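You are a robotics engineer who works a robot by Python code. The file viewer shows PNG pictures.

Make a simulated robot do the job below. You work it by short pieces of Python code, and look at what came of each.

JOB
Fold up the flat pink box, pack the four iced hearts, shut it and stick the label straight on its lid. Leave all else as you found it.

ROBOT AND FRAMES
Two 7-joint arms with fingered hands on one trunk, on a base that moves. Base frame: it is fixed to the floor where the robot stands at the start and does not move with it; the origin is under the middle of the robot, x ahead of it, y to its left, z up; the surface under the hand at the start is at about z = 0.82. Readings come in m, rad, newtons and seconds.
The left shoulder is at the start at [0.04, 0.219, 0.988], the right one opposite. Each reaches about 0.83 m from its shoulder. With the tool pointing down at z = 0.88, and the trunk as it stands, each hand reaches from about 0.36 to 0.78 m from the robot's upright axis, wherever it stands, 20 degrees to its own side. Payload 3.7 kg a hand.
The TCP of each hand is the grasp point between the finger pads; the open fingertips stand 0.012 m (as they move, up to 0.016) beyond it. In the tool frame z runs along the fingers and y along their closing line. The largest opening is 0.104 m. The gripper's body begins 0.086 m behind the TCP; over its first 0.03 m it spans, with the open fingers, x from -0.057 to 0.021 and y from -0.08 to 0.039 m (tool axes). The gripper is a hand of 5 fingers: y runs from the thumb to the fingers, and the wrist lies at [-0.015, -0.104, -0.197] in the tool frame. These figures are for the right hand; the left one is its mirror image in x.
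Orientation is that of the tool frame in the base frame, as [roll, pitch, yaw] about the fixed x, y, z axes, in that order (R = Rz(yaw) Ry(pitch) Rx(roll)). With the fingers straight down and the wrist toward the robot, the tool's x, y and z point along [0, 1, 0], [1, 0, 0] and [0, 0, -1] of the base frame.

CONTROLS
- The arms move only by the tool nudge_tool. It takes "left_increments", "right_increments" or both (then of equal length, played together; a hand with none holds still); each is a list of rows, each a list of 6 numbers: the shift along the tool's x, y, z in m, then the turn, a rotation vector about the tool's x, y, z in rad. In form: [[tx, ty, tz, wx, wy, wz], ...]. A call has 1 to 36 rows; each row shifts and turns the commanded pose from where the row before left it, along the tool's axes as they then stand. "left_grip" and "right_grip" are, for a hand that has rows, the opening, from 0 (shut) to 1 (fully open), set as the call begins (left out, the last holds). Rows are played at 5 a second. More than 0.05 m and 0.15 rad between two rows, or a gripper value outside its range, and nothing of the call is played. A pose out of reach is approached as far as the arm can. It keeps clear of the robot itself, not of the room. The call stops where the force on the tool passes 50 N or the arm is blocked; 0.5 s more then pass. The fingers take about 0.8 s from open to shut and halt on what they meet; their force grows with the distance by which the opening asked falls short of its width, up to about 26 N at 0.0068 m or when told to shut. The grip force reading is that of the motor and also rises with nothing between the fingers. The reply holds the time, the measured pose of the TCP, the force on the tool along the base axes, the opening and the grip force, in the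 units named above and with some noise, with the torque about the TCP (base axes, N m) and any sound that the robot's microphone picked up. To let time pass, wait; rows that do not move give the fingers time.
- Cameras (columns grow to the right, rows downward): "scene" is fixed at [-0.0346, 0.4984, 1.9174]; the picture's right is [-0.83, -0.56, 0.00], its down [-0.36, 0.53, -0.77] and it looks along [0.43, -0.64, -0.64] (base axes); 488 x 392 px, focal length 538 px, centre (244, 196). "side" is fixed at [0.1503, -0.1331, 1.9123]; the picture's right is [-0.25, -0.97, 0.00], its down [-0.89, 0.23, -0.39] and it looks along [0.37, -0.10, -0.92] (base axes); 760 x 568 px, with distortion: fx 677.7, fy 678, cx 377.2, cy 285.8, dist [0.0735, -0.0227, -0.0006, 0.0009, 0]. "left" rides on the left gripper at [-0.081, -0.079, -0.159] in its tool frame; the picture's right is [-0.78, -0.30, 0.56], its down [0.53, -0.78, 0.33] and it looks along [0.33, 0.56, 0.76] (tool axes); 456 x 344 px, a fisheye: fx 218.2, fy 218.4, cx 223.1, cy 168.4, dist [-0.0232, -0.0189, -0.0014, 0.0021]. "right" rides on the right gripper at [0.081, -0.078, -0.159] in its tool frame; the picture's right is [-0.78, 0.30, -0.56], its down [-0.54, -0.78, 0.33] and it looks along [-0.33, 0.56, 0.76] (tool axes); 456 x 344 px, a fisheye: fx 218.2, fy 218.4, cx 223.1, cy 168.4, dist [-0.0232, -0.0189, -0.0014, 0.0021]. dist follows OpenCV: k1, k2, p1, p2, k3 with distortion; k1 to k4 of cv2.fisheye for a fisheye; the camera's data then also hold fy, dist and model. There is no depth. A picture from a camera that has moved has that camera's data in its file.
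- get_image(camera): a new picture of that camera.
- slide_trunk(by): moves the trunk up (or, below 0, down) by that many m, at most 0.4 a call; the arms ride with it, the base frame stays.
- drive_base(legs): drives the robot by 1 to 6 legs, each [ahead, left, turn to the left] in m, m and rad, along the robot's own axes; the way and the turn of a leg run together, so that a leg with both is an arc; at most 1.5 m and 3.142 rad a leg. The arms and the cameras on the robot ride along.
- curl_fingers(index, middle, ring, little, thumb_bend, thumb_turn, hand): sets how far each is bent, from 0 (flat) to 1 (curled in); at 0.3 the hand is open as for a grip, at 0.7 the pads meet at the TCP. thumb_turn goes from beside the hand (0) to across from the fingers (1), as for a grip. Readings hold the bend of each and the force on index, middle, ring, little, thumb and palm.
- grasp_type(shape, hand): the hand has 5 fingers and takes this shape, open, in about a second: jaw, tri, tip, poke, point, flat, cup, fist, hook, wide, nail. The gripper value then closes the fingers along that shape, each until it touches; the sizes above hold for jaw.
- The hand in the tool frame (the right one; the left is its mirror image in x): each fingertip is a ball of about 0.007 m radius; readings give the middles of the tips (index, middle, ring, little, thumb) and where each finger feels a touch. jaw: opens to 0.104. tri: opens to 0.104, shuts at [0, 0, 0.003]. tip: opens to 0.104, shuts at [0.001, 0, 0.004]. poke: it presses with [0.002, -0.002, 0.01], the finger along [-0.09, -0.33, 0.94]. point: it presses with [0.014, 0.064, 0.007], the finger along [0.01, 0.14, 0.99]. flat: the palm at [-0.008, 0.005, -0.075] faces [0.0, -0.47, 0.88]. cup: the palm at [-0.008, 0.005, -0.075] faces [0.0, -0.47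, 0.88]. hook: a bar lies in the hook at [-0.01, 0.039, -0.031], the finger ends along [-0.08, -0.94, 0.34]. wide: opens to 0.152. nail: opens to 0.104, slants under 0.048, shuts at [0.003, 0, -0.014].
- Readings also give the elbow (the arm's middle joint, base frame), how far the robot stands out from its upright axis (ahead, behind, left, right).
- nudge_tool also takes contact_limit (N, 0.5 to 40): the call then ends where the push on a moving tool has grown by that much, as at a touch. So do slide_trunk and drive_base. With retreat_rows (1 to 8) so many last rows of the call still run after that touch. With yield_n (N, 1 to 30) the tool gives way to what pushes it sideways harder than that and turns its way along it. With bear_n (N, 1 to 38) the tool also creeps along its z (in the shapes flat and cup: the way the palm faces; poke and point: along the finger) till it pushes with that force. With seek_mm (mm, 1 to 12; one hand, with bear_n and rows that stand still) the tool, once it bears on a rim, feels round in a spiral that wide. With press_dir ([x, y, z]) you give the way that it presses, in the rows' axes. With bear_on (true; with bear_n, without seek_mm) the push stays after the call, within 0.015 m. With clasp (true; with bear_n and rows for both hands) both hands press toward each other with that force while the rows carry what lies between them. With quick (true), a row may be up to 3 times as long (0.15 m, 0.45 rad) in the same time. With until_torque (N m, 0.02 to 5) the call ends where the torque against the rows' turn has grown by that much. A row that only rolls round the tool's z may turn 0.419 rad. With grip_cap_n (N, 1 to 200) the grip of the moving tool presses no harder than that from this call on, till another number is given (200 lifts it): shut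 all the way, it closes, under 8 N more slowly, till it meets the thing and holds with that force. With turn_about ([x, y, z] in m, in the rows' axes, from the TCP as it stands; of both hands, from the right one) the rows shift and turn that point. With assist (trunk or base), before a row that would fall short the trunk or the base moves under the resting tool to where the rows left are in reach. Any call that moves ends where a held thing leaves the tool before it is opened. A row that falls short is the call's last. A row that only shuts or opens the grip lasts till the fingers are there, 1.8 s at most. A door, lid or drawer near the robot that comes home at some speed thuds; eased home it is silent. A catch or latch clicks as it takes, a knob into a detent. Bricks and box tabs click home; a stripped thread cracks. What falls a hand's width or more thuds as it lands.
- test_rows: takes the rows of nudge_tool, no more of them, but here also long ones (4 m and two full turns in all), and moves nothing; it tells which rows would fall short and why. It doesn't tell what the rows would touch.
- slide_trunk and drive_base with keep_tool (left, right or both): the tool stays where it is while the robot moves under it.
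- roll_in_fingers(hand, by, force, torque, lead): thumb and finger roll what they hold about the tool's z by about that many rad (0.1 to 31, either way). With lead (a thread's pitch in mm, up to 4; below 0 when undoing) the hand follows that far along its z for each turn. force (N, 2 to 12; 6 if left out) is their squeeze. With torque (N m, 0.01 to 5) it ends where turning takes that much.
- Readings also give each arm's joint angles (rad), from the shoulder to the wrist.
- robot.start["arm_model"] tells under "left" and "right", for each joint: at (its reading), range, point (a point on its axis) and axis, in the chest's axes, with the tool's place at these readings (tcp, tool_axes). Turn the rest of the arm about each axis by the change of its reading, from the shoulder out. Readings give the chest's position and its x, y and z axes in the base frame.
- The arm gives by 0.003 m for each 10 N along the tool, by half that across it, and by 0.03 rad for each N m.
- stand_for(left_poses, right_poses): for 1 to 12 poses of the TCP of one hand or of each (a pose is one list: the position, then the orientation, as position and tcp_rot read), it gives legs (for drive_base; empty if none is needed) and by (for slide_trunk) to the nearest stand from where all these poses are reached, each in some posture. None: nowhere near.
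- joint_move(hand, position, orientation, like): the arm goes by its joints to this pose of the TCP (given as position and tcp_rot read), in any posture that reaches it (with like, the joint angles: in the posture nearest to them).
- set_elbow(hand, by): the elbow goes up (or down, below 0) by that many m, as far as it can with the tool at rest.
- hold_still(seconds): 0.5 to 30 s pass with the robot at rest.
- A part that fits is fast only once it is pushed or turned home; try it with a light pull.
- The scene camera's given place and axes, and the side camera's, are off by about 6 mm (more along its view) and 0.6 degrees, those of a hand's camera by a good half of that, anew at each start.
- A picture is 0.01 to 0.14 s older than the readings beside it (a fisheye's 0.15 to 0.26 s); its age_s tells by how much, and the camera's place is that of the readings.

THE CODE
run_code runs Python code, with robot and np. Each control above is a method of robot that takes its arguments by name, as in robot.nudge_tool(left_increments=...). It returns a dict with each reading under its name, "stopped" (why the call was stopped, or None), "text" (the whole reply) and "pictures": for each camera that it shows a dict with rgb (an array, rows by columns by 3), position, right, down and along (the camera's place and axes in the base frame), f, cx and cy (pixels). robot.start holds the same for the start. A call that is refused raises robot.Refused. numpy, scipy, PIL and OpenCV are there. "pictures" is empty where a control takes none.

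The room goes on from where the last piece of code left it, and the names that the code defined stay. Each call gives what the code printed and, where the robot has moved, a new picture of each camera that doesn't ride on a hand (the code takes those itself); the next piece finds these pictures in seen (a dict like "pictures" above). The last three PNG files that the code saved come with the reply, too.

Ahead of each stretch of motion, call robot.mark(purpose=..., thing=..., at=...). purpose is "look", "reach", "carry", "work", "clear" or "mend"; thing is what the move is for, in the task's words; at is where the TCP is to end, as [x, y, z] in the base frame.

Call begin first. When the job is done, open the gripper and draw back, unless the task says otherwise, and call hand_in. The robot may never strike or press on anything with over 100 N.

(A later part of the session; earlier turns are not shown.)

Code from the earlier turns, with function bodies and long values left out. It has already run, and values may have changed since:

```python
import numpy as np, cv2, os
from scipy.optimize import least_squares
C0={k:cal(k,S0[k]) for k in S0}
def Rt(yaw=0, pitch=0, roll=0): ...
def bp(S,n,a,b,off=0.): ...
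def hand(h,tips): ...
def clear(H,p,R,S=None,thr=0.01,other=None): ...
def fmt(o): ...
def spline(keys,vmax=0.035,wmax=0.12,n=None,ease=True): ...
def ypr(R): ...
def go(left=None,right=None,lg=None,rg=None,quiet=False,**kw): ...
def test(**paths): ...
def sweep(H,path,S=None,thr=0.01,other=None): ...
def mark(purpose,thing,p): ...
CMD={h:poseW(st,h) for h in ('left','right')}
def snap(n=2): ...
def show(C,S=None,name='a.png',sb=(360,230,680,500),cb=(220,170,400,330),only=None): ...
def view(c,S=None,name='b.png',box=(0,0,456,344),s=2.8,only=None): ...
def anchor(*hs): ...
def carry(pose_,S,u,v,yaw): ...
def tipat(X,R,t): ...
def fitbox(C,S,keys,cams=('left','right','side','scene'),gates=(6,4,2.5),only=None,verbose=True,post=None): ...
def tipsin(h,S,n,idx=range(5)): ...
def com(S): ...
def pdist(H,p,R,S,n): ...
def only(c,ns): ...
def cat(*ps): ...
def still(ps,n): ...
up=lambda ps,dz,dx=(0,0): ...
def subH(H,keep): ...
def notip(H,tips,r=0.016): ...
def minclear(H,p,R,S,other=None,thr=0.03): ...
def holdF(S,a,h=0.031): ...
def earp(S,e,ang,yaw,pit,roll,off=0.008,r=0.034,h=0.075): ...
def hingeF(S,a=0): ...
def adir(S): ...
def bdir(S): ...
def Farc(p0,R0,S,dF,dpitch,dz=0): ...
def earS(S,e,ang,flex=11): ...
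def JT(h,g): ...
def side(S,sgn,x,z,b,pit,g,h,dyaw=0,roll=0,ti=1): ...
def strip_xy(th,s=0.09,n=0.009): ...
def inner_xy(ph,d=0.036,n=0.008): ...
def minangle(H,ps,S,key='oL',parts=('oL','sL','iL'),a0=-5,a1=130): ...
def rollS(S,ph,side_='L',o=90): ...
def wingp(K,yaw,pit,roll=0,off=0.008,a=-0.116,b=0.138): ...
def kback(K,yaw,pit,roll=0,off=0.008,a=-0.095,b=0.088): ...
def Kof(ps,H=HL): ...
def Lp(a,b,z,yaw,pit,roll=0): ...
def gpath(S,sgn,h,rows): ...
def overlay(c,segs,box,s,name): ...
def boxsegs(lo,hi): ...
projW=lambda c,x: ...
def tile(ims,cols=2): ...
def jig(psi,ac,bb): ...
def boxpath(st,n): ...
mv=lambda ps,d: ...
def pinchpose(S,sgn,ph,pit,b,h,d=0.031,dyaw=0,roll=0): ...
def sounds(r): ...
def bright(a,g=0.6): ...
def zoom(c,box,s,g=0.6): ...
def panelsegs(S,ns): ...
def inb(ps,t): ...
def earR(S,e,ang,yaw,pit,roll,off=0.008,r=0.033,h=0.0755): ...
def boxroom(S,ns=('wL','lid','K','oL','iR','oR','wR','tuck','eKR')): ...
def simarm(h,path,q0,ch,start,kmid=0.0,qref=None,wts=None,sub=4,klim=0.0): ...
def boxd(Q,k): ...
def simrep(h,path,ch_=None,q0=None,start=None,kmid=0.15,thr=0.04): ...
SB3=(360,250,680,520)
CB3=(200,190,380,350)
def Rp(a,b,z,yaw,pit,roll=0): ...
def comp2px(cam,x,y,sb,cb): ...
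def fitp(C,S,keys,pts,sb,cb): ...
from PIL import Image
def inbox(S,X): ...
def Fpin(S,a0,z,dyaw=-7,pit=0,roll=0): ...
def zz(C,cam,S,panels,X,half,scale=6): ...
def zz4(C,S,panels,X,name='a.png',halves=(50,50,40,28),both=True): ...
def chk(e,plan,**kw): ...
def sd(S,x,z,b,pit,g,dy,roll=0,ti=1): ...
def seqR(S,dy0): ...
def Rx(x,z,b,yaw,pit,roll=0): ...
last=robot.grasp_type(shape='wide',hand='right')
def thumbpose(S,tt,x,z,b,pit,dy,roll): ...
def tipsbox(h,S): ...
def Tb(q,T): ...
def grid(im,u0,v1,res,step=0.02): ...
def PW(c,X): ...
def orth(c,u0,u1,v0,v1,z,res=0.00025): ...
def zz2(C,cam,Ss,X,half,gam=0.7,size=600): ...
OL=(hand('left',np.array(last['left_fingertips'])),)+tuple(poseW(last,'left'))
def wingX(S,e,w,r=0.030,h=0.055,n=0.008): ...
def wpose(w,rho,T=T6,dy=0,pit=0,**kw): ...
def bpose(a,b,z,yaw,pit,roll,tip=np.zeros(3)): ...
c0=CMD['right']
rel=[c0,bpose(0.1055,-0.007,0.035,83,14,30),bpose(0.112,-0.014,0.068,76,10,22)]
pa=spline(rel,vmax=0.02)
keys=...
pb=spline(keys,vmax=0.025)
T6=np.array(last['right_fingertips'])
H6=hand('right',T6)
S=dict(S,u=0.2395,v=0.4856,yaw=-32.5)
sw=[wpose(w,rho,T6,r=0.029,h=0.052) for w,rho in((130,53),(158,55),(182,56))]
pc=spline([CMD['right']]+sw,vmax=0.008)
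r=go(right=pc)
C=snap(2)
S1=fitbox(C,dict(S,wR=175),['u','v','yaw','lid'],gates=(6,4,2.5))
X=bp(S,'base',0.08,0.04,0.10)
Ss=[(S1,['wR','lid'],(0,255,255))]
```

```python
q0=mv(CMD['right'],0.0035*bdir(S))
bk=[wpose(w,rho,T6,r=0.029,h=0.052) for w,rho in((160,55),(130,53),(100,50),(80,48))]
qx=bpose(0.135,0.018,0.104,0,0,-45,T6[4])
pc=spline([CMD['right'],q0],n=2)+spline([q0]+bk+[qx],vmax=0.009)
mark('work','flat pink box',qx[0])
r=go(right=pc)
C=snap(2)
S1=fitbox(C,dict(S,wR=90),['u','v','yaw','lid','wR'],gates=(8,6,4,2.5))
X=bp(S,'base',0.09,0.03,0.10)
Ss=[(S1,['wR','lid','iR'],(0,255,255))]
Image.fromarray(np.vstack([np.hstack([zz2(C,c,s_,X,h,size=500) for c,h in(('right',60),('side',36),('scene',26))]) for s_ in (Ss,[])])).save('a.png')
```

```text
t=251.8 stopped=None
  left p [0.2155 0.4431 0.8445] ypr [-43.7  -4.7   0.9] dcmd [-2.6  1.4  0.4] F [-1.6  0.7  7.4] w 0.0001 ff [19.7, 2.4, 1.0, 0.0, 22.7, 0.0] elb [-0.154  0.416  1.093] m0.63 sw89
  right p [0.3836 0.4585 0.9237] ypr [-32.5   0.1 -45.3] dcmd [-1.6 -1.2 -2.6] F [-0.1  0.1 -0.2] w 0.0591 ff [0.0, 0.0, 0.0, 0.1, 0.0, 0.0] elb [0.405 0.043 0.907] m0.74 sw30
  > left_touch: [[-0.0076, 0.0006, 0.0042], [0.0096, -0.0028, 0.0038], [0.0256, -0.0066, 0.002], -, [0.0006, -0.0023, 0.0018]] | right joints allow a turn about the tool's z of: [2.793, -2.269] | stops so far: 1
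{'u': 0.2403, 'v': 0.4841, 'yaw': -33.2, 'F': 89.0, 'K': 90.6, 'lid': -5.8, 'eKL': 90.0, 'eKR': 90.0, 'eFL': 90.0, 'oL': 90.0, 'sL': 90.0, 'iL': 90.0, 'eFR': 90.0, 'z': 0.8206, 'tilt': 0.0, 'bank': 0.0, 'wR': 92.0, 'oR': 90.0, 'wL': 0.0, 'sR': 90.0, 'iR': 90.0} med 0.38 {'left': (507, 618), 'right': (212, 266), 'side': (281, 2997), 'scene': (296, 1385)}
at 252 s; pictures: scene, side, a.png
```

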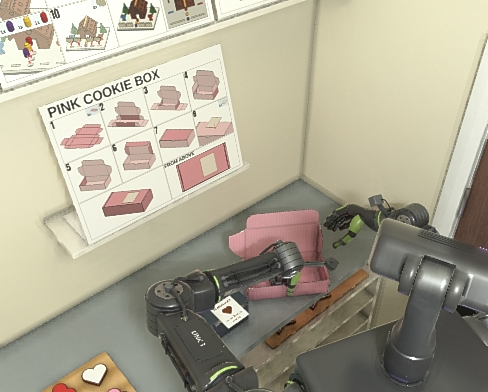

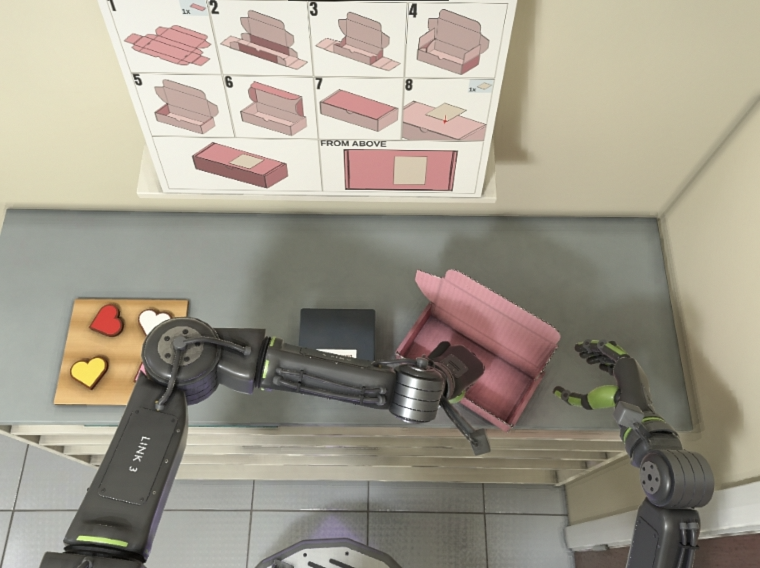

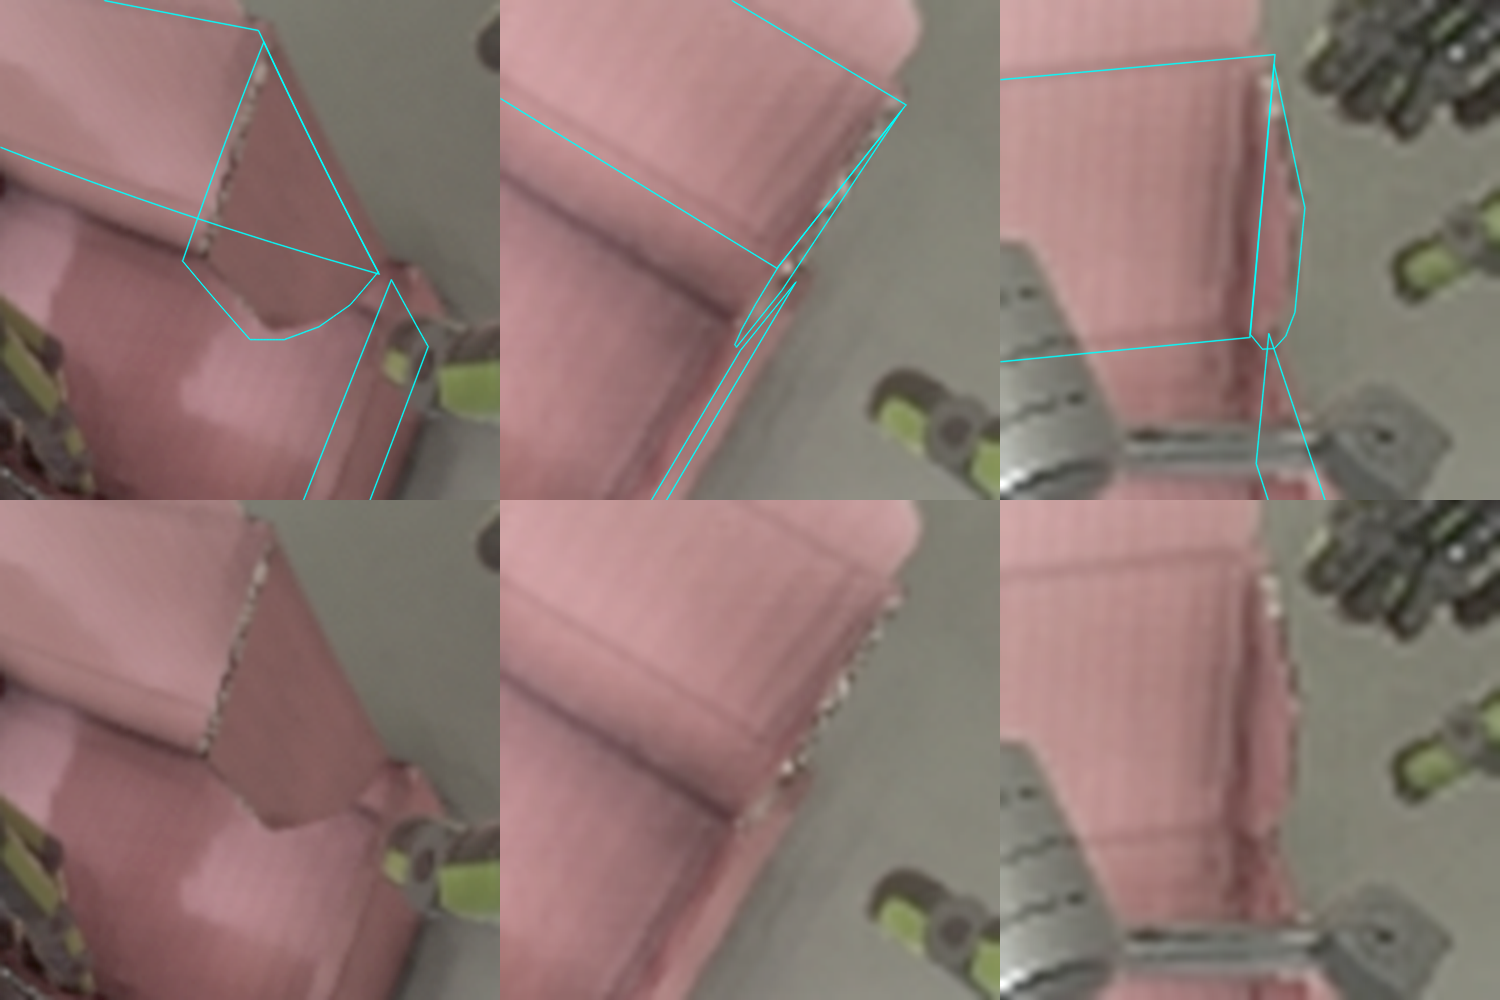

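```python
S=dict(S,u=0.240,v=0.4848,yaw=-32.8,lid=-5.5,wR=92); BX=dict(S)
anchor('left'); l0=CMD['left']; print(l0[0],ypr(l0[1]))
st=boxpath([(S['u'],S['v'],S['yaw']),(0.250,0.478,-16),(0.260,0.469,1)],10)
pL=still(l0,0)+[up(carry(l0,S,*s),0.0035*min(1,(i+1)/2)) for i,s in enumerate(st)]
pL=[up(l0,0.001),up(l0,0.002)]+pL
park=(np.array([0.425,0.375,0.955]),Rt(5,0,-5))
pR=spline([CMD['right'],(np.array([0.42,0.425,0.935]),Rt(-18,0,-30)),park],n=len(pL))
HLs=hand('left',np.array(last['left_fingertips']))
for i,(ql,qr) in enumerate(zip(pL,pR)):
    s=st[max(i-2,0)]; S_=dict(S,u=s[0],v=s[1],yaw=s[2])
    print(i,np.round(s,3),boxroom(S_),fmt(clear(H6,*qr,S_,0.03,(HLs,)+tuple(ql))))
o=simrep('right',pR); o=simrep('left',pL)
St=dict(S,u=0.26,v=0.469,yaw=0)
def bposeS(S,a,b,z,yaw,pit,roll,tip=np.zeros(3)): return tipat(bp(S,'base',a,b,z),Rt(S['yaw']+yaw,pit,roll),tip)
for a in (0.028,-0.037):
    pp_=spline([pL[-1],bposeS(St,a,-0.012,0.08,-88,0,-5),bposeS(St,a,-0.012,0.012,-88,0,-5)],vmax=0.03); o=simrep('left',pL+pp_)
test(left=pL,right=pR)
```

```text
[0.2157 0.4429 0.8423] [-43.9127  -4.7106   0.9182]
0 [  0.241   0.484 -31.847] {} 
1 [  0.241   0.484 -31.847] {} 
2 [  0.241   0.484 -31.847] {} frame/wrist:27
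3 [  0.242   0.484 -29.262] {} frame/wrist:21
4 [  0.244   0.482 -25.457] {} frame/wrist:20
5 [  0.247   0.48  -20.846] {} frame/wrist:22
6 [  0.25    0.478 -15.838] {} frame/wrist:24
7 [  0.253   0.476 -10.842] {} frame/wrist:28
8 [ 0.256  0.473 -6.259] {} 
9 [ 0.258  0.471 -2.492] {} 
10 [0.259 0.47  0.06 ] {} 
11 [0.26  0.469 1.   ] {} 
right margin 0.62@11 links: frame:26@4 wallR:38@11 | end elbow [0.5   0.011 1.024] q [ 0.77  0.97 -0.47  1.83  1.23 -1.39  0.14]
left margin 0.02@11 links:  | end elbow [-0.017  0.242  0.923] q [ 0.65 -0.38 -0.71  1.37 -0.28 -1.74  0.88]
left margin 0.02@11 links:  | end elbow [-0.075  0.333  0.958] q [ 0.9  -0.1  -0.82  1.19  0.74 -1.24 -0.38]
left margin 0.02@11 links:  | end elbow [-0.144  0.351  0.947] q [ 0.86  0.13 -0.89  1.45  0.85 -1.27 -0.31]
test: every row is in reach
left fingertips at the last pose, as now bent (base frame): [[0.342, -0.367, 0.84], [0.348, -0.351, 0.841], [0.352, -0.335, 0.844], [0.362, -0.322, 0.856], [0.334, -0.356, 0.843]]
right fingertips at the last pose, as now bent (base frame): [[0.296, -0.504, 0.95], [0.293, -0.52, 0.949], [0.292, -0.537, 0.95], [0.291, -0.553, 0.962], [0.221, -0.497, 0.951]]
at 252 s; pictures: scene, side
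```

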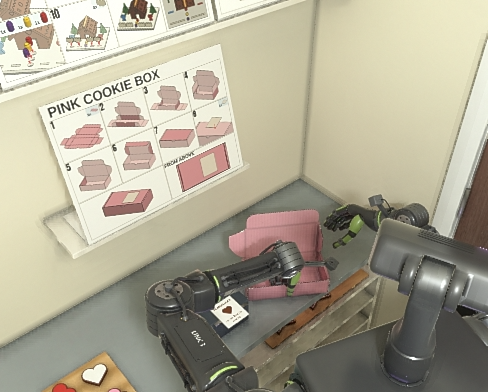

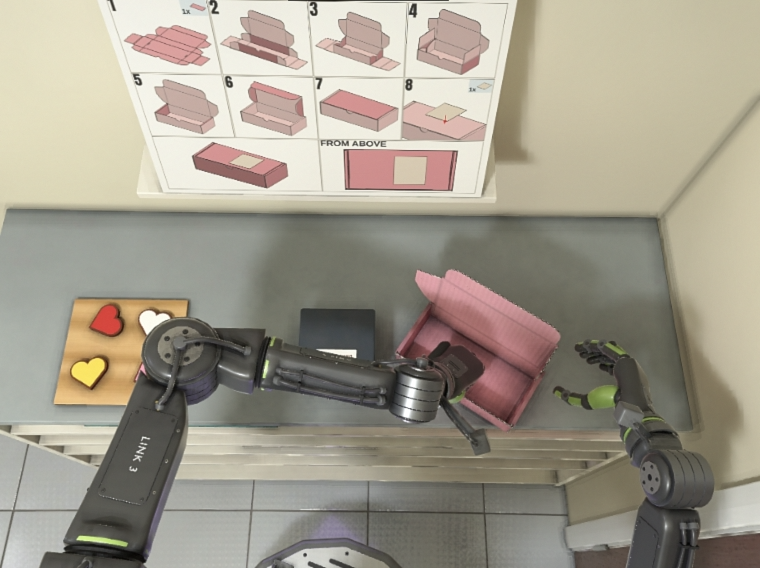

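```python
park=(np.array([0.415,0.365,0.95]),Rt(5,0,-5))
pR=spline([CMD['right'],(np.array([0.408,0.42,0.935]),Rt(-18,0,-30)),park],n=len(pL))
for i,(ql,qr) in enumerate(zip(pL,pR)):
    s=st[max(i-2,0)]; S_=dict(S,u=s[0],v=s[1],yaw=s[2]); c_=clear(H6,*qr,S_,0.015,(HLs,)+tuple(ql))
    if c_: print(i,fmt(c_))
mark('carry','flat pink box',pL[-1][0])
r=go(left=pL,right=pR)
C=snap(2)
S1=fitbox(C,dict(S,u=0.26,v=0.469,yaw=0),['u','v','yaw','lid'],gates=(10,6,4,2.5))
show(C,S1,'a.png',SB3,CB3)
```

```text
t=254.7 stopped=None
  left p [0.264  0.4199 0.8451] ypr [-10.1  -5.    0.9] dcmd [ 0.8 -0.8 -0.7] F [0.8 0.5 0.8] w 0.0001 ff [16.3, 2.3, 4.1, 0.0, 22.6, 0.0] elb [-0.062  0.38   1.072] m0.34 sw81
  right p [0.415  0.3636 0.9489] ypr [ 5.1 -0.  -5.2] dcmd [ 0.  -1.4 -1.1] F [ 0.4 -0.3  0.4] w 0.0591 ff [0.0, 0.1, 0.0, 0.1, 0.1, 0.1] elb [0.481 0.025 0.98 ] m0.46 sw47
  > left_touch: [[-0.0074, -0.0004, 0.0051], [0.0103, -0.0018, 0.0038], [0.0267, -0.0042, 0.0013], -, [0.0006, -0.0031, 0.0022]] | left joints allow a turn about the tool's z of: [2.269, -0.873] | right joints allow a turn about the tool's z of: [2.793, -2.967] | stops so far: 1
{'u': 0.2657, 'v': 0.4696, 'yaw': -4.3, 'F': 89.0, 'K': 90.6, 'lid': -4.7, 'eKL': 90.0, 'eKR': 90.0, 'eFL': 90.0, 'oL': 90.0, 'sL': 90.0, 'iL': 90.0, 'eFR': 90.0, 'z': 0.8206, 'tilt': 0.0, 'bank': 0.0, 'wR': 92.0, 'oR': 90.0, 'wL': 0.0, 'sR': 90.0, 'iR': 90.0} med 0.37 {'left': (363, 494), 'right': (316, 417), 'side': (308, 2983), 'scene': (193, 1307)}
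at 255 s; pictures: scene, side, a.png
```

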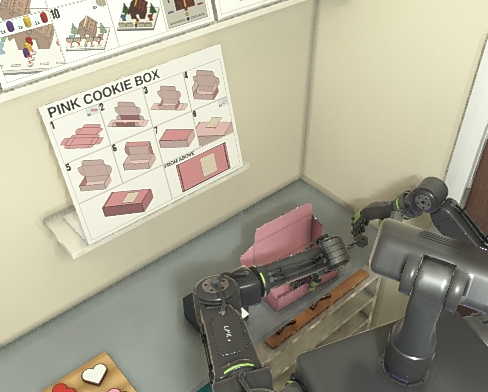

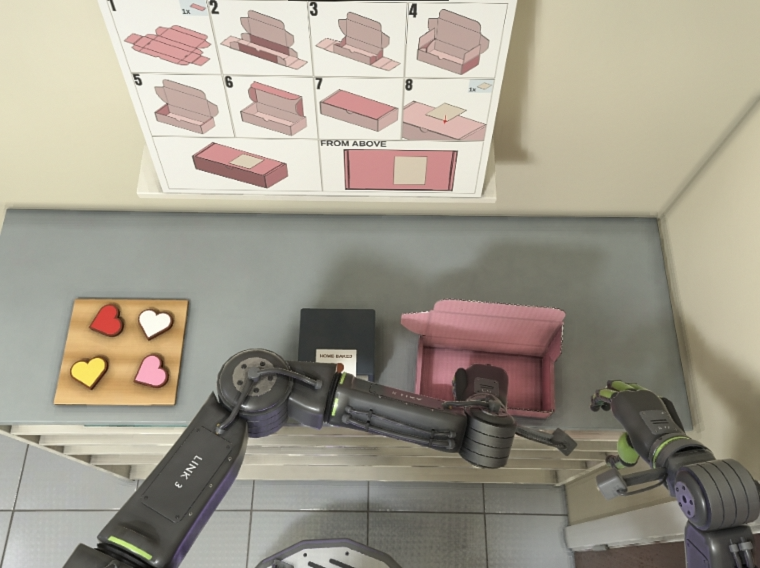

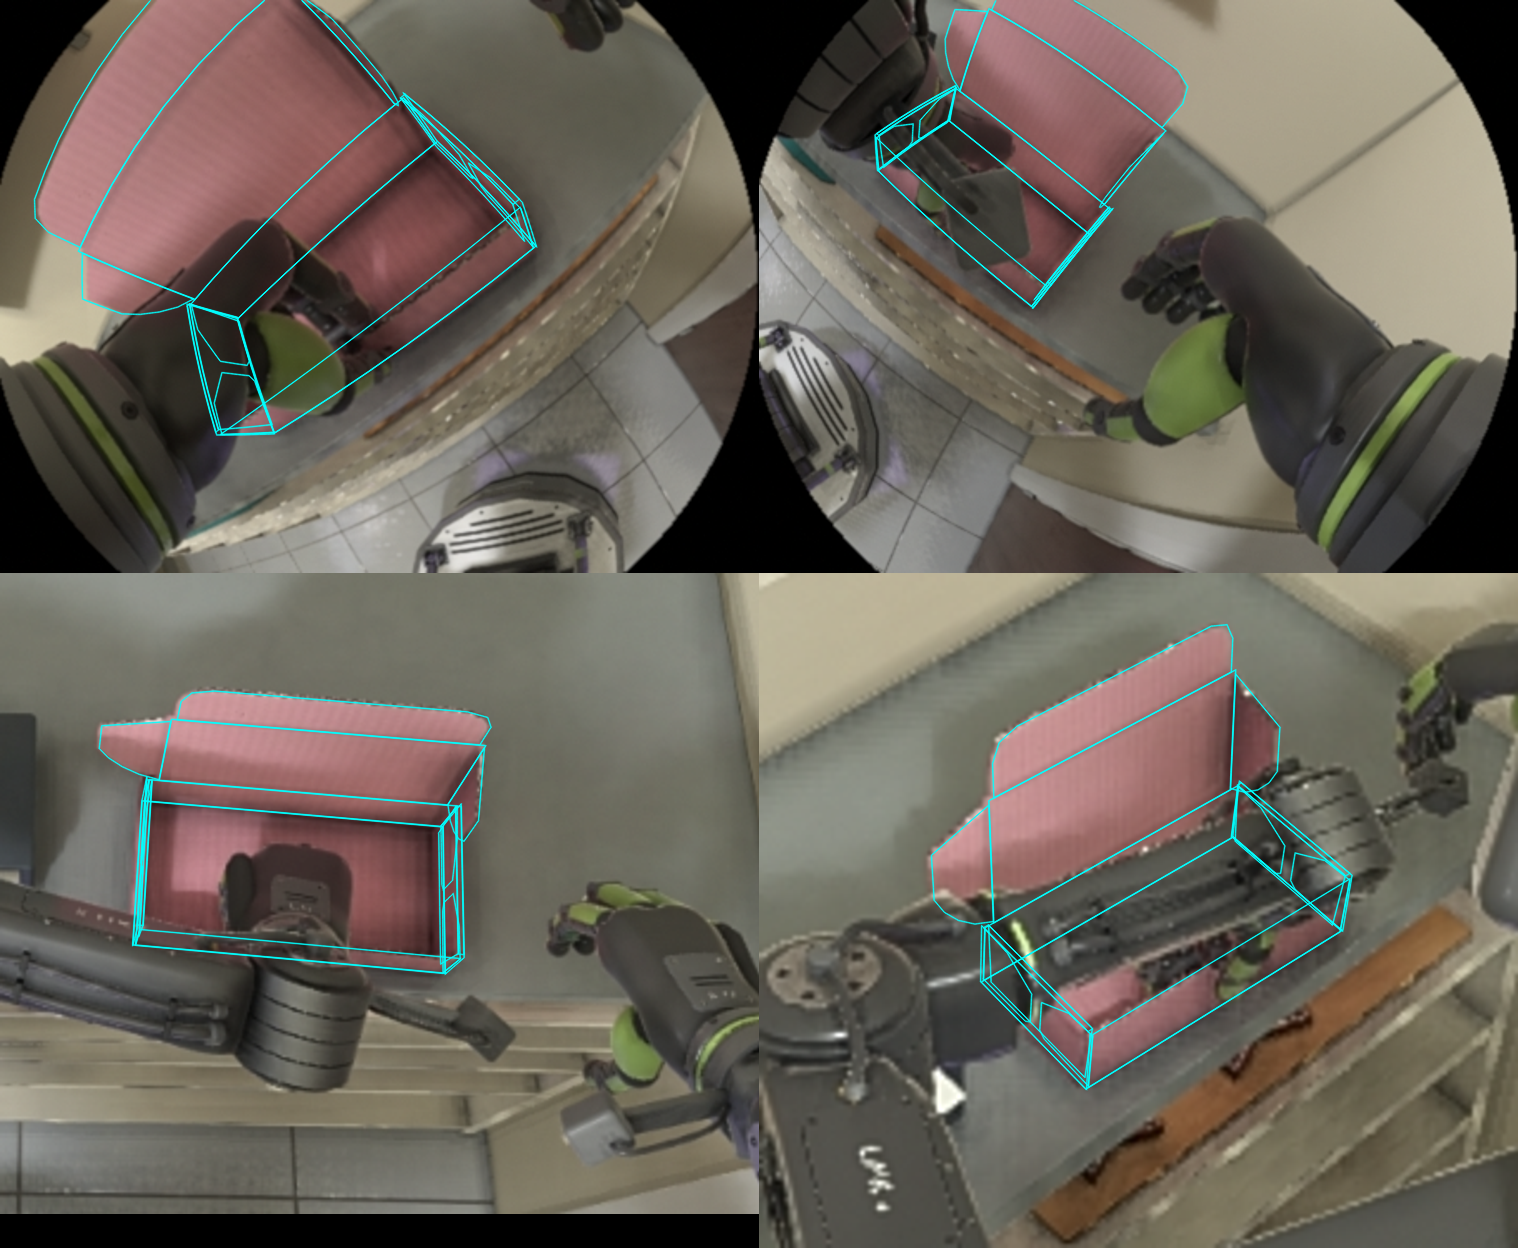

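```python
S=dict(S1); BX=dict(S)
C=snap(4); CH=C
def heart_sd(P,hp,s):
    """signed distance of W points (n,2) to heart with centre hp[:2] (COM) and axis angle hp[2] (deg, direction tip->lobes, from +u)"""
    t=np.radians(hp[2]-45); Rz=np.array([[np.cos(t),np.sin(t)],[-np.sin(t),np.cos(t)]])
    Q=(np.asarray(P)-np.asarray(hp[:2]))@Rz.T+0.657*s
    d=np.abs(Q-s/2)-s/2; dsq=np.linalg.norm(np.maximum(d,0),axis=-1)+np.minimum(d.max(-1),0)
    return np.minimum(dsq,np.minimum(np.linalg.norm(Q-[s,s/2],axis=-1),np.linalg.norm(Q-[s/2,s],axis=-1))-s/2)
def heart_pt(hp,s,x,y):
    t=np.radians(hp[2]-45); return np.asarray(hp[:2])+np.array([[np.cos(t),-np.sin(t)],[np.sin(t),np.cos(t)]])@(np.array([x,y])*s-0.657*s)
def heart_outline(hp,s):
    pts=[(0,0),(1,0)]+[(1+0.5*np.sin(t),0.5-0.5*np.cos(t)) for t in np.linspace(0,np.pi,14)]+[(0.5+0.5*np.cos(t),1+0.5*np.sin(t)) for t in np.linspace(0,np.pi,14)]
    return np.array([heart_pt(hp,s,*p) for p in pts])
from scipy.ndimage import map_coordinates, gaussian_filter
def heart_edges(c,hp,s,z,res=0.0002,half=0.045):
    im=orth(c,hp[0]-half,hp[0]+half,hp[1]-half,hp[1]+half,z,res).astype(float)
    n=im.shape[0]; col=np.median(im[n//2-15:n//2+15,n//2-15:n//2+15].reshape(-1,3),0)
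    d=np.linalg.norm(im-col,axis=2); thr=0.45*np.linalg.norm(col-np.array([80,40,20]))
    m=(d<thr).astype(np.uint8); k,lab=cv2.connectedComponents(m); m=(lab==lab[n//2,n//2]).astype(np.uint8)
    cn=max(cv2.findContours(m,cv2.RETR_EXTERNAL,cv2.CHAIN_APPROX_NONE)[0],key=len)[:,0,:].astype(float)
    return np.stack([hp[0]-half+cn[:,0]*res,hp[1]+half-cn[:,1]*res],1)
def fitheart(c,hp,z,s0=0.031):
    P_=heart_edges(c,hp,s0,z)
    f=lambda x: heart_sd(P_,x[:3],x[3])*1000
    o=least_squares(f,[*hp,s0],x_scale=[.001,.001,1,.001],loss='cauchy',f_scale=0.4); return o.x,np.median(abs(o.fun))
HT={'red':[-0.353,0.558,22],'white':[-0.278,0.557,81],'yellow':[-0.369,0.473,104],'pink':[-0.269,0.474,32]}
for k,hp in HT.items():
    for z in (0.836,0.842):
        x,m=fitheart(C['side'],hp,z); print(k,'side',z,x.round(4),m.round(2))
        if k=='white': x,m=fitheart(C['scene'],hp,z); print(k,'scene',z,x.round(4),m.round(2))
        if k in('yellow','pink'): x,m=fitheart(C0['left'],hp,z); print(k,'left0',z,x.round(4),m.round(2))
im=grid(orth(C['side'],-0.44,-0.22,0.41,0.63,0.839),-0.44,0.63,0.00025); Image.fromarray(im).save('a.png')
```

```text
red side 0.836 [-0.3576  0.5623 24.1929  0.0305] 0.55
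red side 0.842 [-0.3553  0.5603 24.1904  0.0304] 0.49
white side 0.836 [-0.2798  0.5603 78.0433  0.0301] 0.27
white scene 0.836 [-0.2785  0.5611 78.0822  0.0303] 0.28
white side 0.842 [-0.2777  0.5582 78.046   0.0299] 0.27
white scene 0.842 [-0.2795  0.557  78.1024  0.0302] 0.28
yellow side 0.836 [ -0.3721   0.4763 105.2163   0.0301] 0.26
yellow left0 0.836 [ -0.3654   0.4694 134.9998   0.0628] 1.96
yellow side 0.842 [ -0.3695   0.4746 105.2498   0.0299] 0.25
yellow left0 0.842 [ -0.3655   0.4695 134.9998   0.0629] 1.99
pink side 0.836 [-0.2719  0.4752 30.1486  0.0299] 0.35
pink left0 0.836 [-0.2762  0.4728 32.0315  0.0347] 12.83
pink side 0.842 [-0.2699  0.4735 30.1332  0.0297] 0.35
pink left0 0.842 [-0.2711  0.4732 31.9137  0.0342] 17.17
at 255 s; pictures: a.png
```

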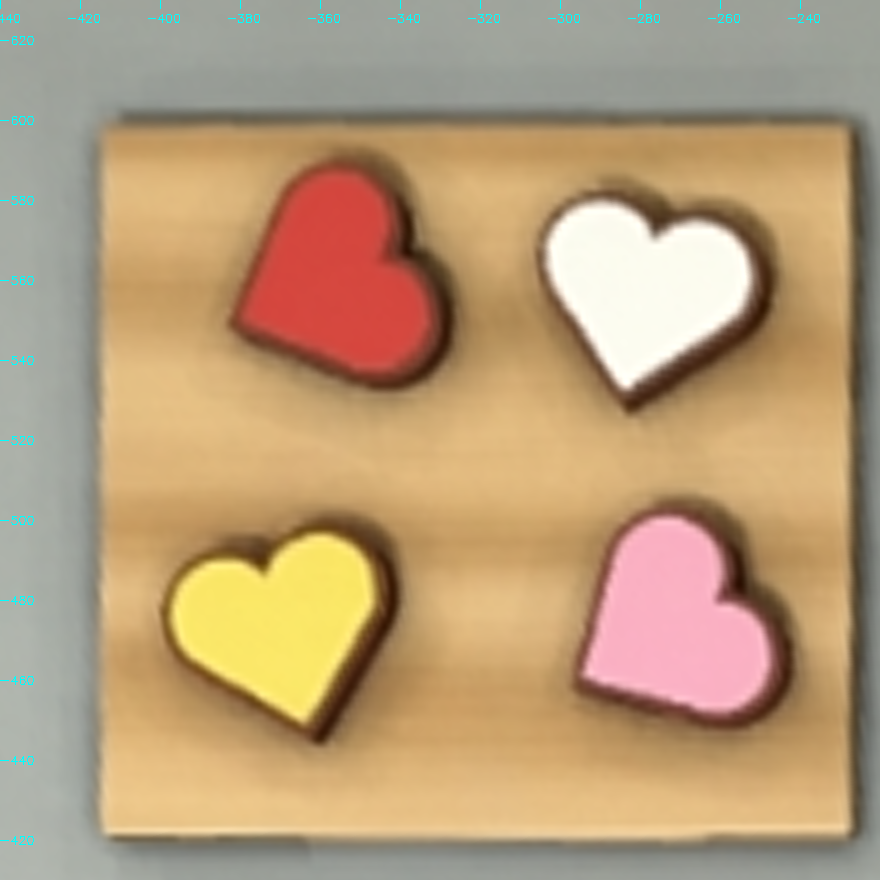

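```python
HS=0.0323; ZB=0.829
for k in HT: x,m=fitheart(C['side'],HT[k],0.8385); HT[k]=x[:3]; print(k,x.round(4))
def hgrasp(hp,sgn,off=0.56,z=ZB+0.0105,roll=0,dy=0):
    """sgn -1: heading = axis-45 (body to the left), +1: heading = axis+45 (body to the right)"""
    c=heart_pt(hp,HS,0.74,off) if sgn<0 else heart_pt(hp,HS,off,0.74)
    return (np.array([c[0],c[1],z]),Rt(hp[2]+sgn*45-90+dy,0,roll))
gW=hgrasp(HT['white'],-1); print(gW[0],ypr(gW[1]))
anchor('left'); l0=CMD['left']
hov=up(gW,0.065)
k1=(l0[0]+[0,-0.002,0.05],Rt(-13,-3,0)); k2=(np.array([0.19,0.425,0.935]),Rt(-28,0,0)); k3=(np.array([0.0,0.47,0.955]),Rt(-45,0,0)); k4=(np.array([-0.2,0.535,0.935]),Rt(-54,0,0))
pL=still(l0,2)+spline([l0,k1+(0.025,),k2,k3,k4,hov],vmax=0.045)
HL4=hand('left',JT('left',0.3))
print(len(pL)); sweep(HL4,pL[3:],S,0.02,(H6,)+tuple(CMD['right'])); o=simrep('left',pL+[up(gW,0.03),gW]); test(left=pL+[up(gW,0.03),gW])
for k,sg in(('pink',1),('yellow',-1),('red',1)):
    g=hgrasp(HT[k],sg); print(k,g[0].round(4),ypr(g[1])); o=simrep('left',pL+spline([hov,up(g,0.06),g]))
```

```text
red [-0.3567  0.5615 24.2242  0.0305]
white [-0.2789  0.5594 78.0472  0.03  ]
yellow [ -0.371    0.4756 105.2132   0.03  ]
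pink [-0.2711  0.4745 30.1097  0.0298]
[-0.275   0.5582  0.8395] [-56.9528   0.      -0.    ]
19
clear(16 rows): F/index:15@0 F/middle:17@0 F/thumb:17@0 other/cam:16@1
left margin 0.03@8 links:  | end elbow [-0.466  0.237  1.021] q [ 0.09  1.17 -0.03  1.62  1.56 -1.12 -0.67]
test: every row is in reach
left fingertips at the last pose, as now bent (base frame): [[0.606, 0.122, 0.834], [0.623, 0.127, 0.835], [0.636, 0.135, 0.838], [0.651, 0.139, 0.851], [0.608, 0.135, 0.836]]
pink [-0.2734  0.4779  0.8395] [-14.8903   0.      -0.    ]
left margin 0.03@8 links:  | end elbow [-0.442  0.136  0.938] q [-0.35  0.81  0.45  2.2   0.79 -1.33  0.27]
yellow [-0.367   0.4763  0.8395] [-29.7868   0.      -0.    ]
left margin 0.03@8 links:  | end elbow [-0.428  0.123  0.922] q [-0.34  0.71  0.78  1.93  1.13 -1.44 -0.43]
red [-0.3587  0.5651  0.8395] [-20.7758   0.      -0.    ]
left margin 0.03@8 links:  | end elbow [-0.447  0.192  0.959] q [-0.12  0.92  0.44  1.71  1.05 -1.24 -0.18]
at 255 s; pictures: scene, side
```

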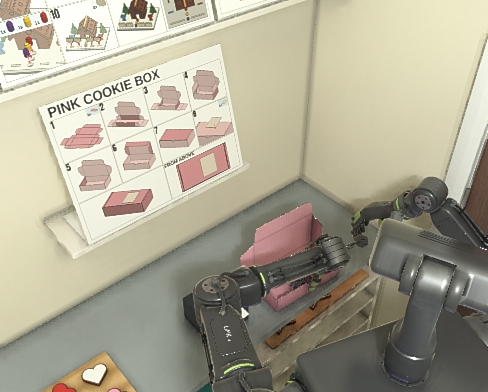

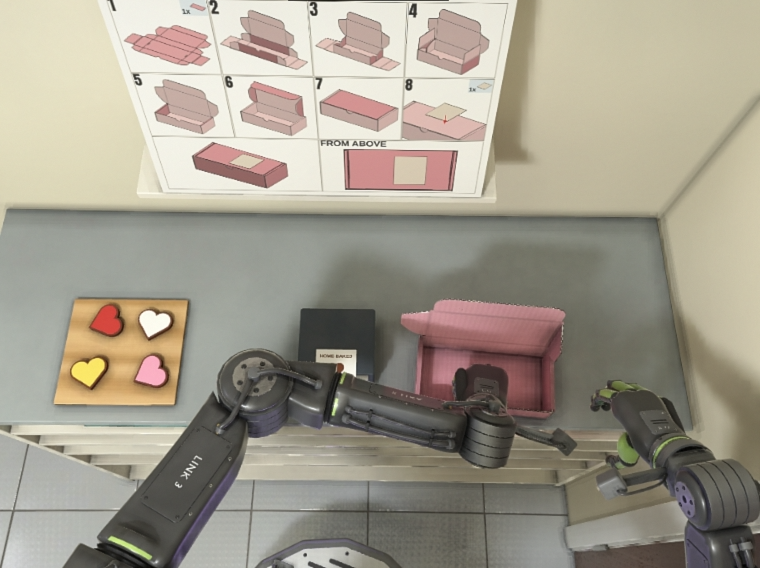

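```python
k1=(l0[0]+[-0.022,0.0,0.05],Rt(-10,-3,0)); k2=(np.array([0.17,0.43,0.935]),Rt(-22,0,0))
pL=still(l0,2)+spline([l0,k1+(0.025,),k2,k3,k4,hov],vmax=0.045)
sweep(HL4,pL[2:],S,0.03,(H6,)+tuple(CMD['right']))
mark('reach','white iced heart',gW[0])
r=go(left=pL,lg=0.3)
last=robot.grasp_type(shape='tri',hand='left')
print(last['left_fingertips'],last['left_bend'],last['left_gripper_width'])
C=snap(2)
S1=fitbox(C,S,['u','v','yaw','lid','F'],gates=(6,4,2.5),cams=('right','side','scene'))
show(C,S1,'a.png',SB3,CB3)
ims=[grid(orth(C['left'],-0.44,-0.22,0.41,0.63,0.8385),-0.44,0.63,0.00025)]
for k,hp in HT.items():
    o_=heart_outline(hp,0.030); cv2.polylines(ims[0],[np.round(np.stack([(o_[:,0]+0.44)/0.00025,(0.63-o_[:,1])/0.00025],1)).astype(np.int32)],True,(0,255,255),1)
Image.fromarray(ims[0]).save('b.png')
```

```text
clear(16 rows): F/index:16@1 F/little:24@0 F/middle:17@1 F/ring:21@0 F/thumb:13@0 base/index:23@0 base/middle:22@0 base/ring:26@0 counter/index:24@0 counter/middle:24@0 counter/ring:28@0 counter/thumb:29@0 other/cam:30@2
t=260.4 stopped=None
  left p [-0.2739  0.5582  0.9046] ypr [-57.2  -0.   -0.1] dcmd [ 1.1 -0.   0.1] F [-0.   0.5  0.4] w 0.0304 ff [0.0, 0.1, 0.0, 0.0, 0.0, 0.0] elb [-0.488  0.243  1.14 ] m0.85 sw94
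  right p [0.4123 0.3642 0.9489] ypr [ 5.  -0.  -5.2] dcmd [-2.7 -0.8 -1.1] F [-0.   0.5  0.7] w 0.0591 ff [0.1, 0.0, 0.0, 0.0, 0.1, 0.0] elb [0.479 0.024 0.983] m0.47 sw47
  > left joints allow a turn about the tool's z of: [2.443, -3.316] | stops so far: 1
[[-0.0076, 0.058, 0.0028], [0.0093, 0.0591, 0.003], [0.0251, -0.0064, -0.0531], [0.0357, -0.0089, -0.0577], [0.0002, -0.059, 0.0017]] [0.31, 0.3, 0.94, 0.93, 0.34, 0.98] 0.0958
{'u': 0.264, 'v': 0.4694, 'yaw': -4.4, 'F': 87.6, 'K': 90.6, 'lid': -4.4, 'eKL': 90.0, 'eKR': 90.0, 'eFL': 90.0, 'oL': 90.0, 'sL': 90.0, 'iL': 90.0, 'eFR': 90.0, 'z': 0.8206, 'tilt': 0.0, 'bank': 0.0, 'wR': 92.0, 'oR': 90.0, 'wL': 0.0, 'sR': 90.0, 'iR': 90.0} med 0.26 {'right': (372, 413), 'side': (497, 3053), 'scene': (260, 1304)}
at 263 s; pictures: scene, side, a.png, b.png
```

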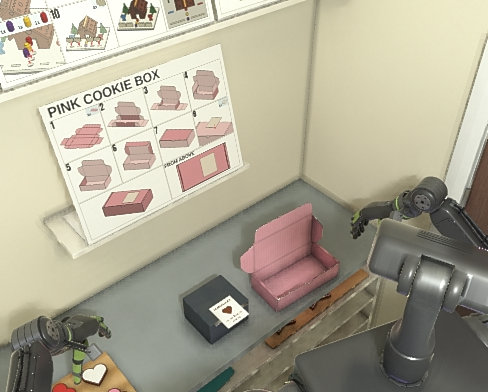

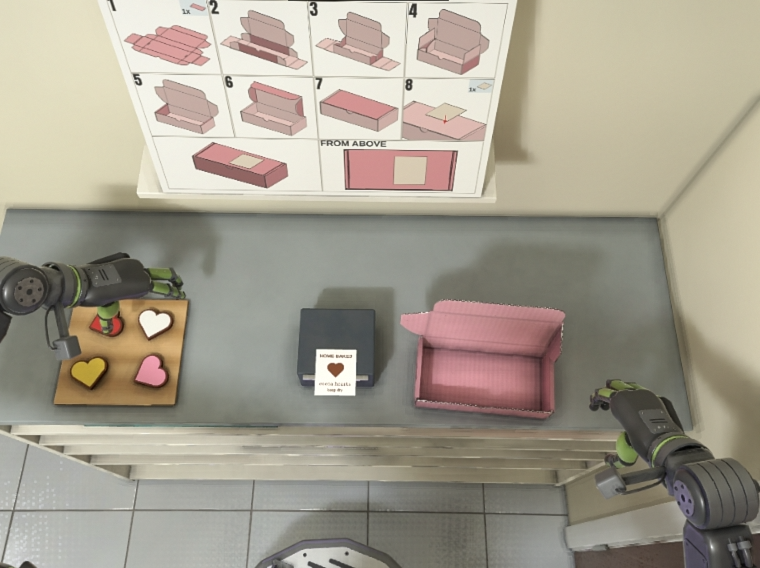

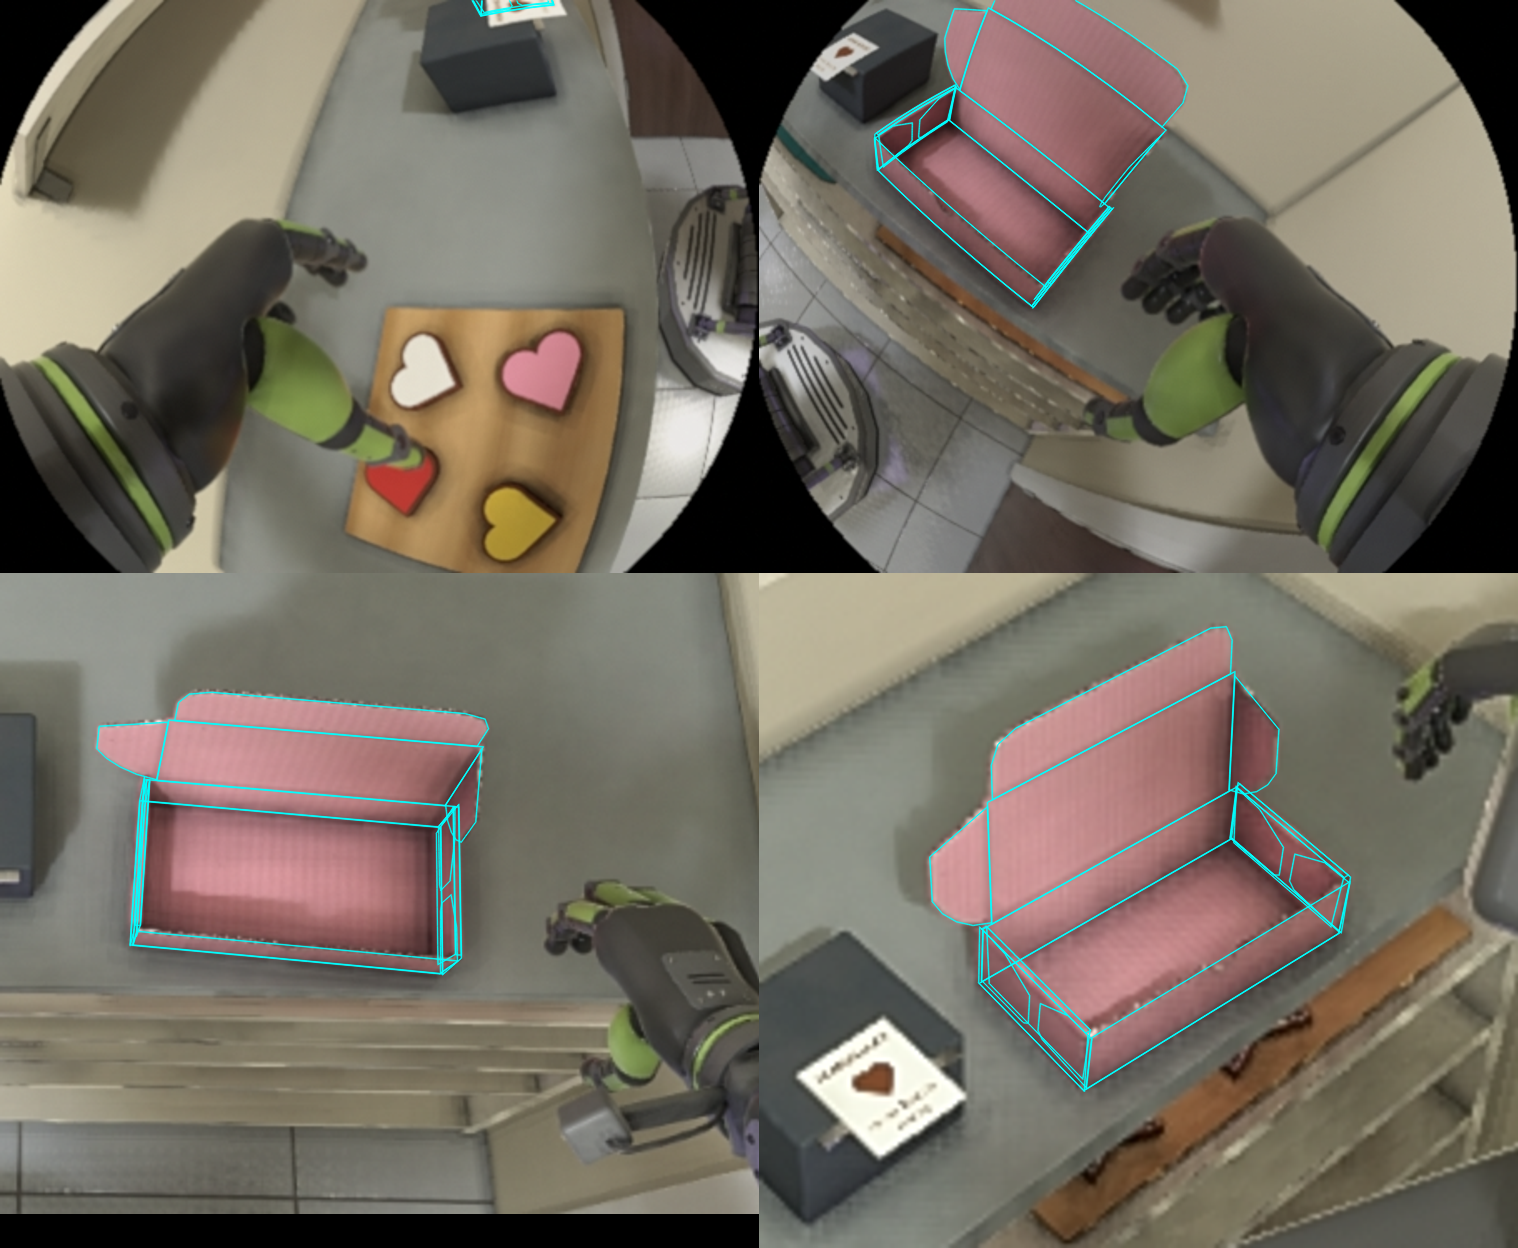

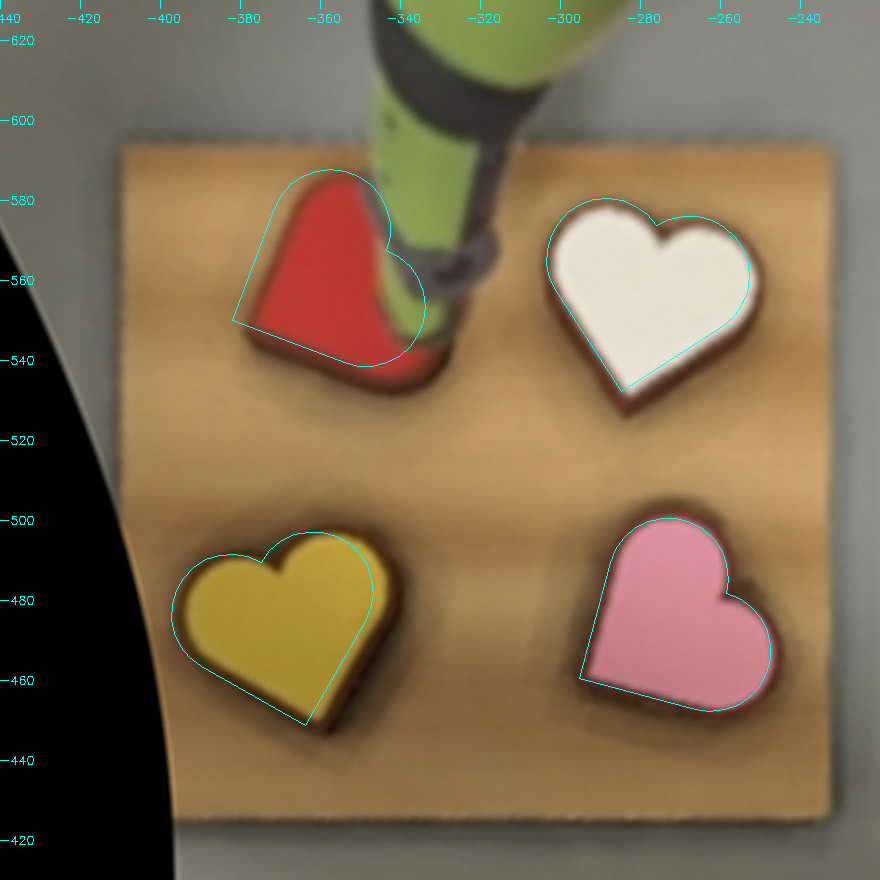

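```python
S=dict(S1,F=88.5); BX=dict(S)
HT2={}
for k in('white','pink','yellow'):
    x,m=fitheart(C['left'],HT[k],0.8385); HT2[k]=x[:3]; print(k,x.round(4),m.round(2),((x[:2]-HT[k][:2])*1000).round(1))
def tritips(w):
    y=w/2+0.007
    return np.array([[-0.008,y,0.0037],[0.009,y,0.0037],[0.0255,-0.008,-0.057],[0.036,-0.0095,-0.062],[0,-y,0.0027]])
HTri=hand('left',tritips(0.052))
for nm in('ring1','ring','little1','little','middle1','thumb'):
    i=np.where(HTri[2]==nm)[0]; print(nm,HTri[0][i[[0,-1]]].round(3).tolist())
def heart_clear(H,q,hp,z0,z1):
    P_=q[0]+H[0]@q[1].T; d2=heart_sd(P_[:,:2],hp,HS); dz=np.maximum(P_[:,2]-z1,z0-P_[:,2])
    d=np.where((d2<0)&(dz<0),np.maximum(d2,dz),np.hypot(np.maximum(d2,0),np.maximum(dz,0)))-H[1]; i=np.argmin(d); return d[i],H[2][i]
def place(S,a,b,layer,yaw=-90): return bposeS(S,a,b,0.0009+0.0105+0.0095*layer,yaw,0,0)
for a,b,y in((-0.038,-0.012,-90),(-0.040,-0.014,-84),(0.030,-0.012,-90),(0.032,-0.016,-90),(0.030,-0.014,-96)):
    for dz in(0,0.03,0.05):
        q=up(place(S,a,b,0,y),dz); print(a,b,y,dz,fmt({k:v for k,v in clear(HTri,*q,S,0.012).items() if k[0] not in('base','counter','oL','oR','eFL','eKL','eFR','eKR')}))
```

```text
white [-0.2775  0.5577 77.8076  0.0295] 0.2 [ 1.5 -1.7]
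pink [-0.2697  0.4748 30.465   0.0291] 0.27 [1.4 0.3]
yellow [ -0.3676   0.4759 105.2066   0.029 ] 0.32 [3.4 0.3]
ring1 [[0.029, 0.028, -0.068], [0.027, 0.014, -0.025]]
ring [[0.027, 0.014, -0.025], [0.026, -0.008, -0.057]]
little1 [[0.046, 0.021, -0.074], [0.039, 0.01, -0.036]]
little [[0.039, 0.01, -0.036], [0.036, -0.01, -0.062]]
middle1 [[0.01, 0.032, -0.066], [0.009, 0.059, -0.028]]
thumb [[-0.001, -0.045, -0.043], [-0.0, -0.033, 0.003]]
-0.038 -0.012 -90 0 iL/thumb:8 iL/thumb1:6 lid/little1:9 lid/palm:9 sL/thumb:8 sL/thumb1:6
-0.038 -0.012 -90 0.03 lid/little1:11 lid/palm:11
-0.038 -0.012 -90 0.05 lid/little1:12
-0.04 -0.014 -84 0 iL/thumb:7 iL/thumb1:5 lid/little1:9 lid/palm:9 sL/thumb:7 sL/thumb1:5
-0.04 -0.014 -84 0.03 lid/little1:11 lid/palm:11
-0.04 -0.014 -84 0.05 lid/little1:12
0.03 -0.012 -90 0 iR/middle:3 iR/middle1:3 lid/little1:9 lid/palm:9 sR/middle:8 sR/middle1:8 tuck/wrist:1
0.03 -0.012 -90 0.03 iR/middle:11 iR/middle1:12 lid/little1:11 lid/palm:11 sR/middle:11 sR/middle1:12
0.03 -0.012 -90 0.05 lid/little1:12 wR/middle:7 wR/middle1:7
0.032 -0.016 -90 0 iR/index:11 iR/index1:11 iR/middle:1 iR/middle1:1 sR/middle:7 sR/middle1:6 tuck/wrist:5
0.032 -0.016 -90 0.03 iR/middle:10 iR/middle1:11 sR/middle:10 sR/middle1:11
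0.032 -0.016 -90 0.05 wR/middle:10 wR/middle1:10
0.03 -0.014 -96 0 iR/middle:2 iR/middle1:2 sR/middle:7 sR/middle1:7 tuck/flange:11 tuck/wrist:-8
0.03 -0.014 -96 0.03 iR/middle:11 iR/middle1:12 sR/middle:11 sR/middle1:12 tuck/wrist:8
0.03 -0.014 -96 0.05
at 263 s; pictures: none, as the robot has not moved
```

```python
def hgrasp(hp,sgn,z,off=None):
    off=off or (0.56 if sgn<0 else 0.63)
    c=heart_pt(hp,HS,0.73,off) if sgn<0 else heart_pt(hp,HS,off,0.73)
    return (np.array([c[0],c[1],z]),Rt(hp[2]+sgn*45-90,0.9,0))
anchor('left')
gW=hgrasp(HT2['white'],-1,ZB+0.0102)
print(gW[0],ypr(gW[1]))
mark('reach','white iced heart',gW[0])
r=go(left=spline([CMD['left'],up(gW,0.006)],n=5),lg=0.62,quiet=True)
print(last['left_fingertips'])
r=go(left=spline([CMD['left'],up(gW,-0.004)],n=5,ease=False),contact_limit=2)
print(r['stopped'],last['left_fingertips'])
C=snap(2); view(C['left'],None,'b.png',(120,120,340,320),4)
```

```text
[-0.2738  0.5563  0.8392] [-57.1924   0.9     -0.    ]
t=265.1 stopped=None
  left p [-0.2752  0.5565  0.844 ] ypr [-57.3   0.7  -0.1] dcmd [-1.4  0.2 -1.2] F [ 0.7  0.7 -0.4] w 0.0652 ff [0.0, 0.0, 0.0, 0.1, 0.1, 0.1] elb [-0.483  0.247  1.129] m0.87 sw101
  > left joints allow a turn about the tool's z of: [2.443, -0.349] | stops so far: 1
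[[-0.0082, 0.0392, 0.0046], [0.0097, 0.0393, 0.004], [0.0251, -0.007, -0.0556], [0.0377, -0.0085, -0.061], [0.0003, -0.0389, 0.0033]]
t=266.3 stopped=stopped in row 4 (left hand): the force on the tool changed by as much as was asked; the commanded pose now lies on the row's line, as far along as the tool got
  left p [-0.2746  0.557   0.8411] ypr [-57.3   0.7  -0.1] dcmd [-0.8  0.7  5.9] F [-0.5  0.1  0.3] w 0.0642 ff [0.0, 0.1, 0.0, 0.0, 0.1, 0.1] elb [-0.484  0.247  1.13 ] m0.87 sw102
  right p [0.4123 0.3643 0.9488] ypr [ 5.  -0.  -5.2] dcmd [-2.7 -0.7 -1.2] F [-0.8  0.5 -0.6] w 0.0591 ff [0.0, 0.0, 0.0, 0.0, 0.0, 0.0] elb [0.479 0.024 0.983] m0.47 sw47
  > left joints allow a turn about the tool's z of: [2.443, -0.349] | stops so far: 1 | stopped in row 4 (left hand): the force on the tool changed by as much as was asked; the commanded pose now lies on the row's line, as far along as the tool got
stopped in row 4 (left hand): the force on the tool changed by as much as was asked; the commanded pose now lies on the row's line, as far along as the tool got [[-0.0082, 0.0392, 0.0046], [0.0097, 0.0393, 0.004], [0.0251, -0.007, -0.0556], [0.0377, -0.0085, -0.061], [-0.0004, -0.0399, 0.0033]]
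at 266 s; pictures: scene, side, b.png
```

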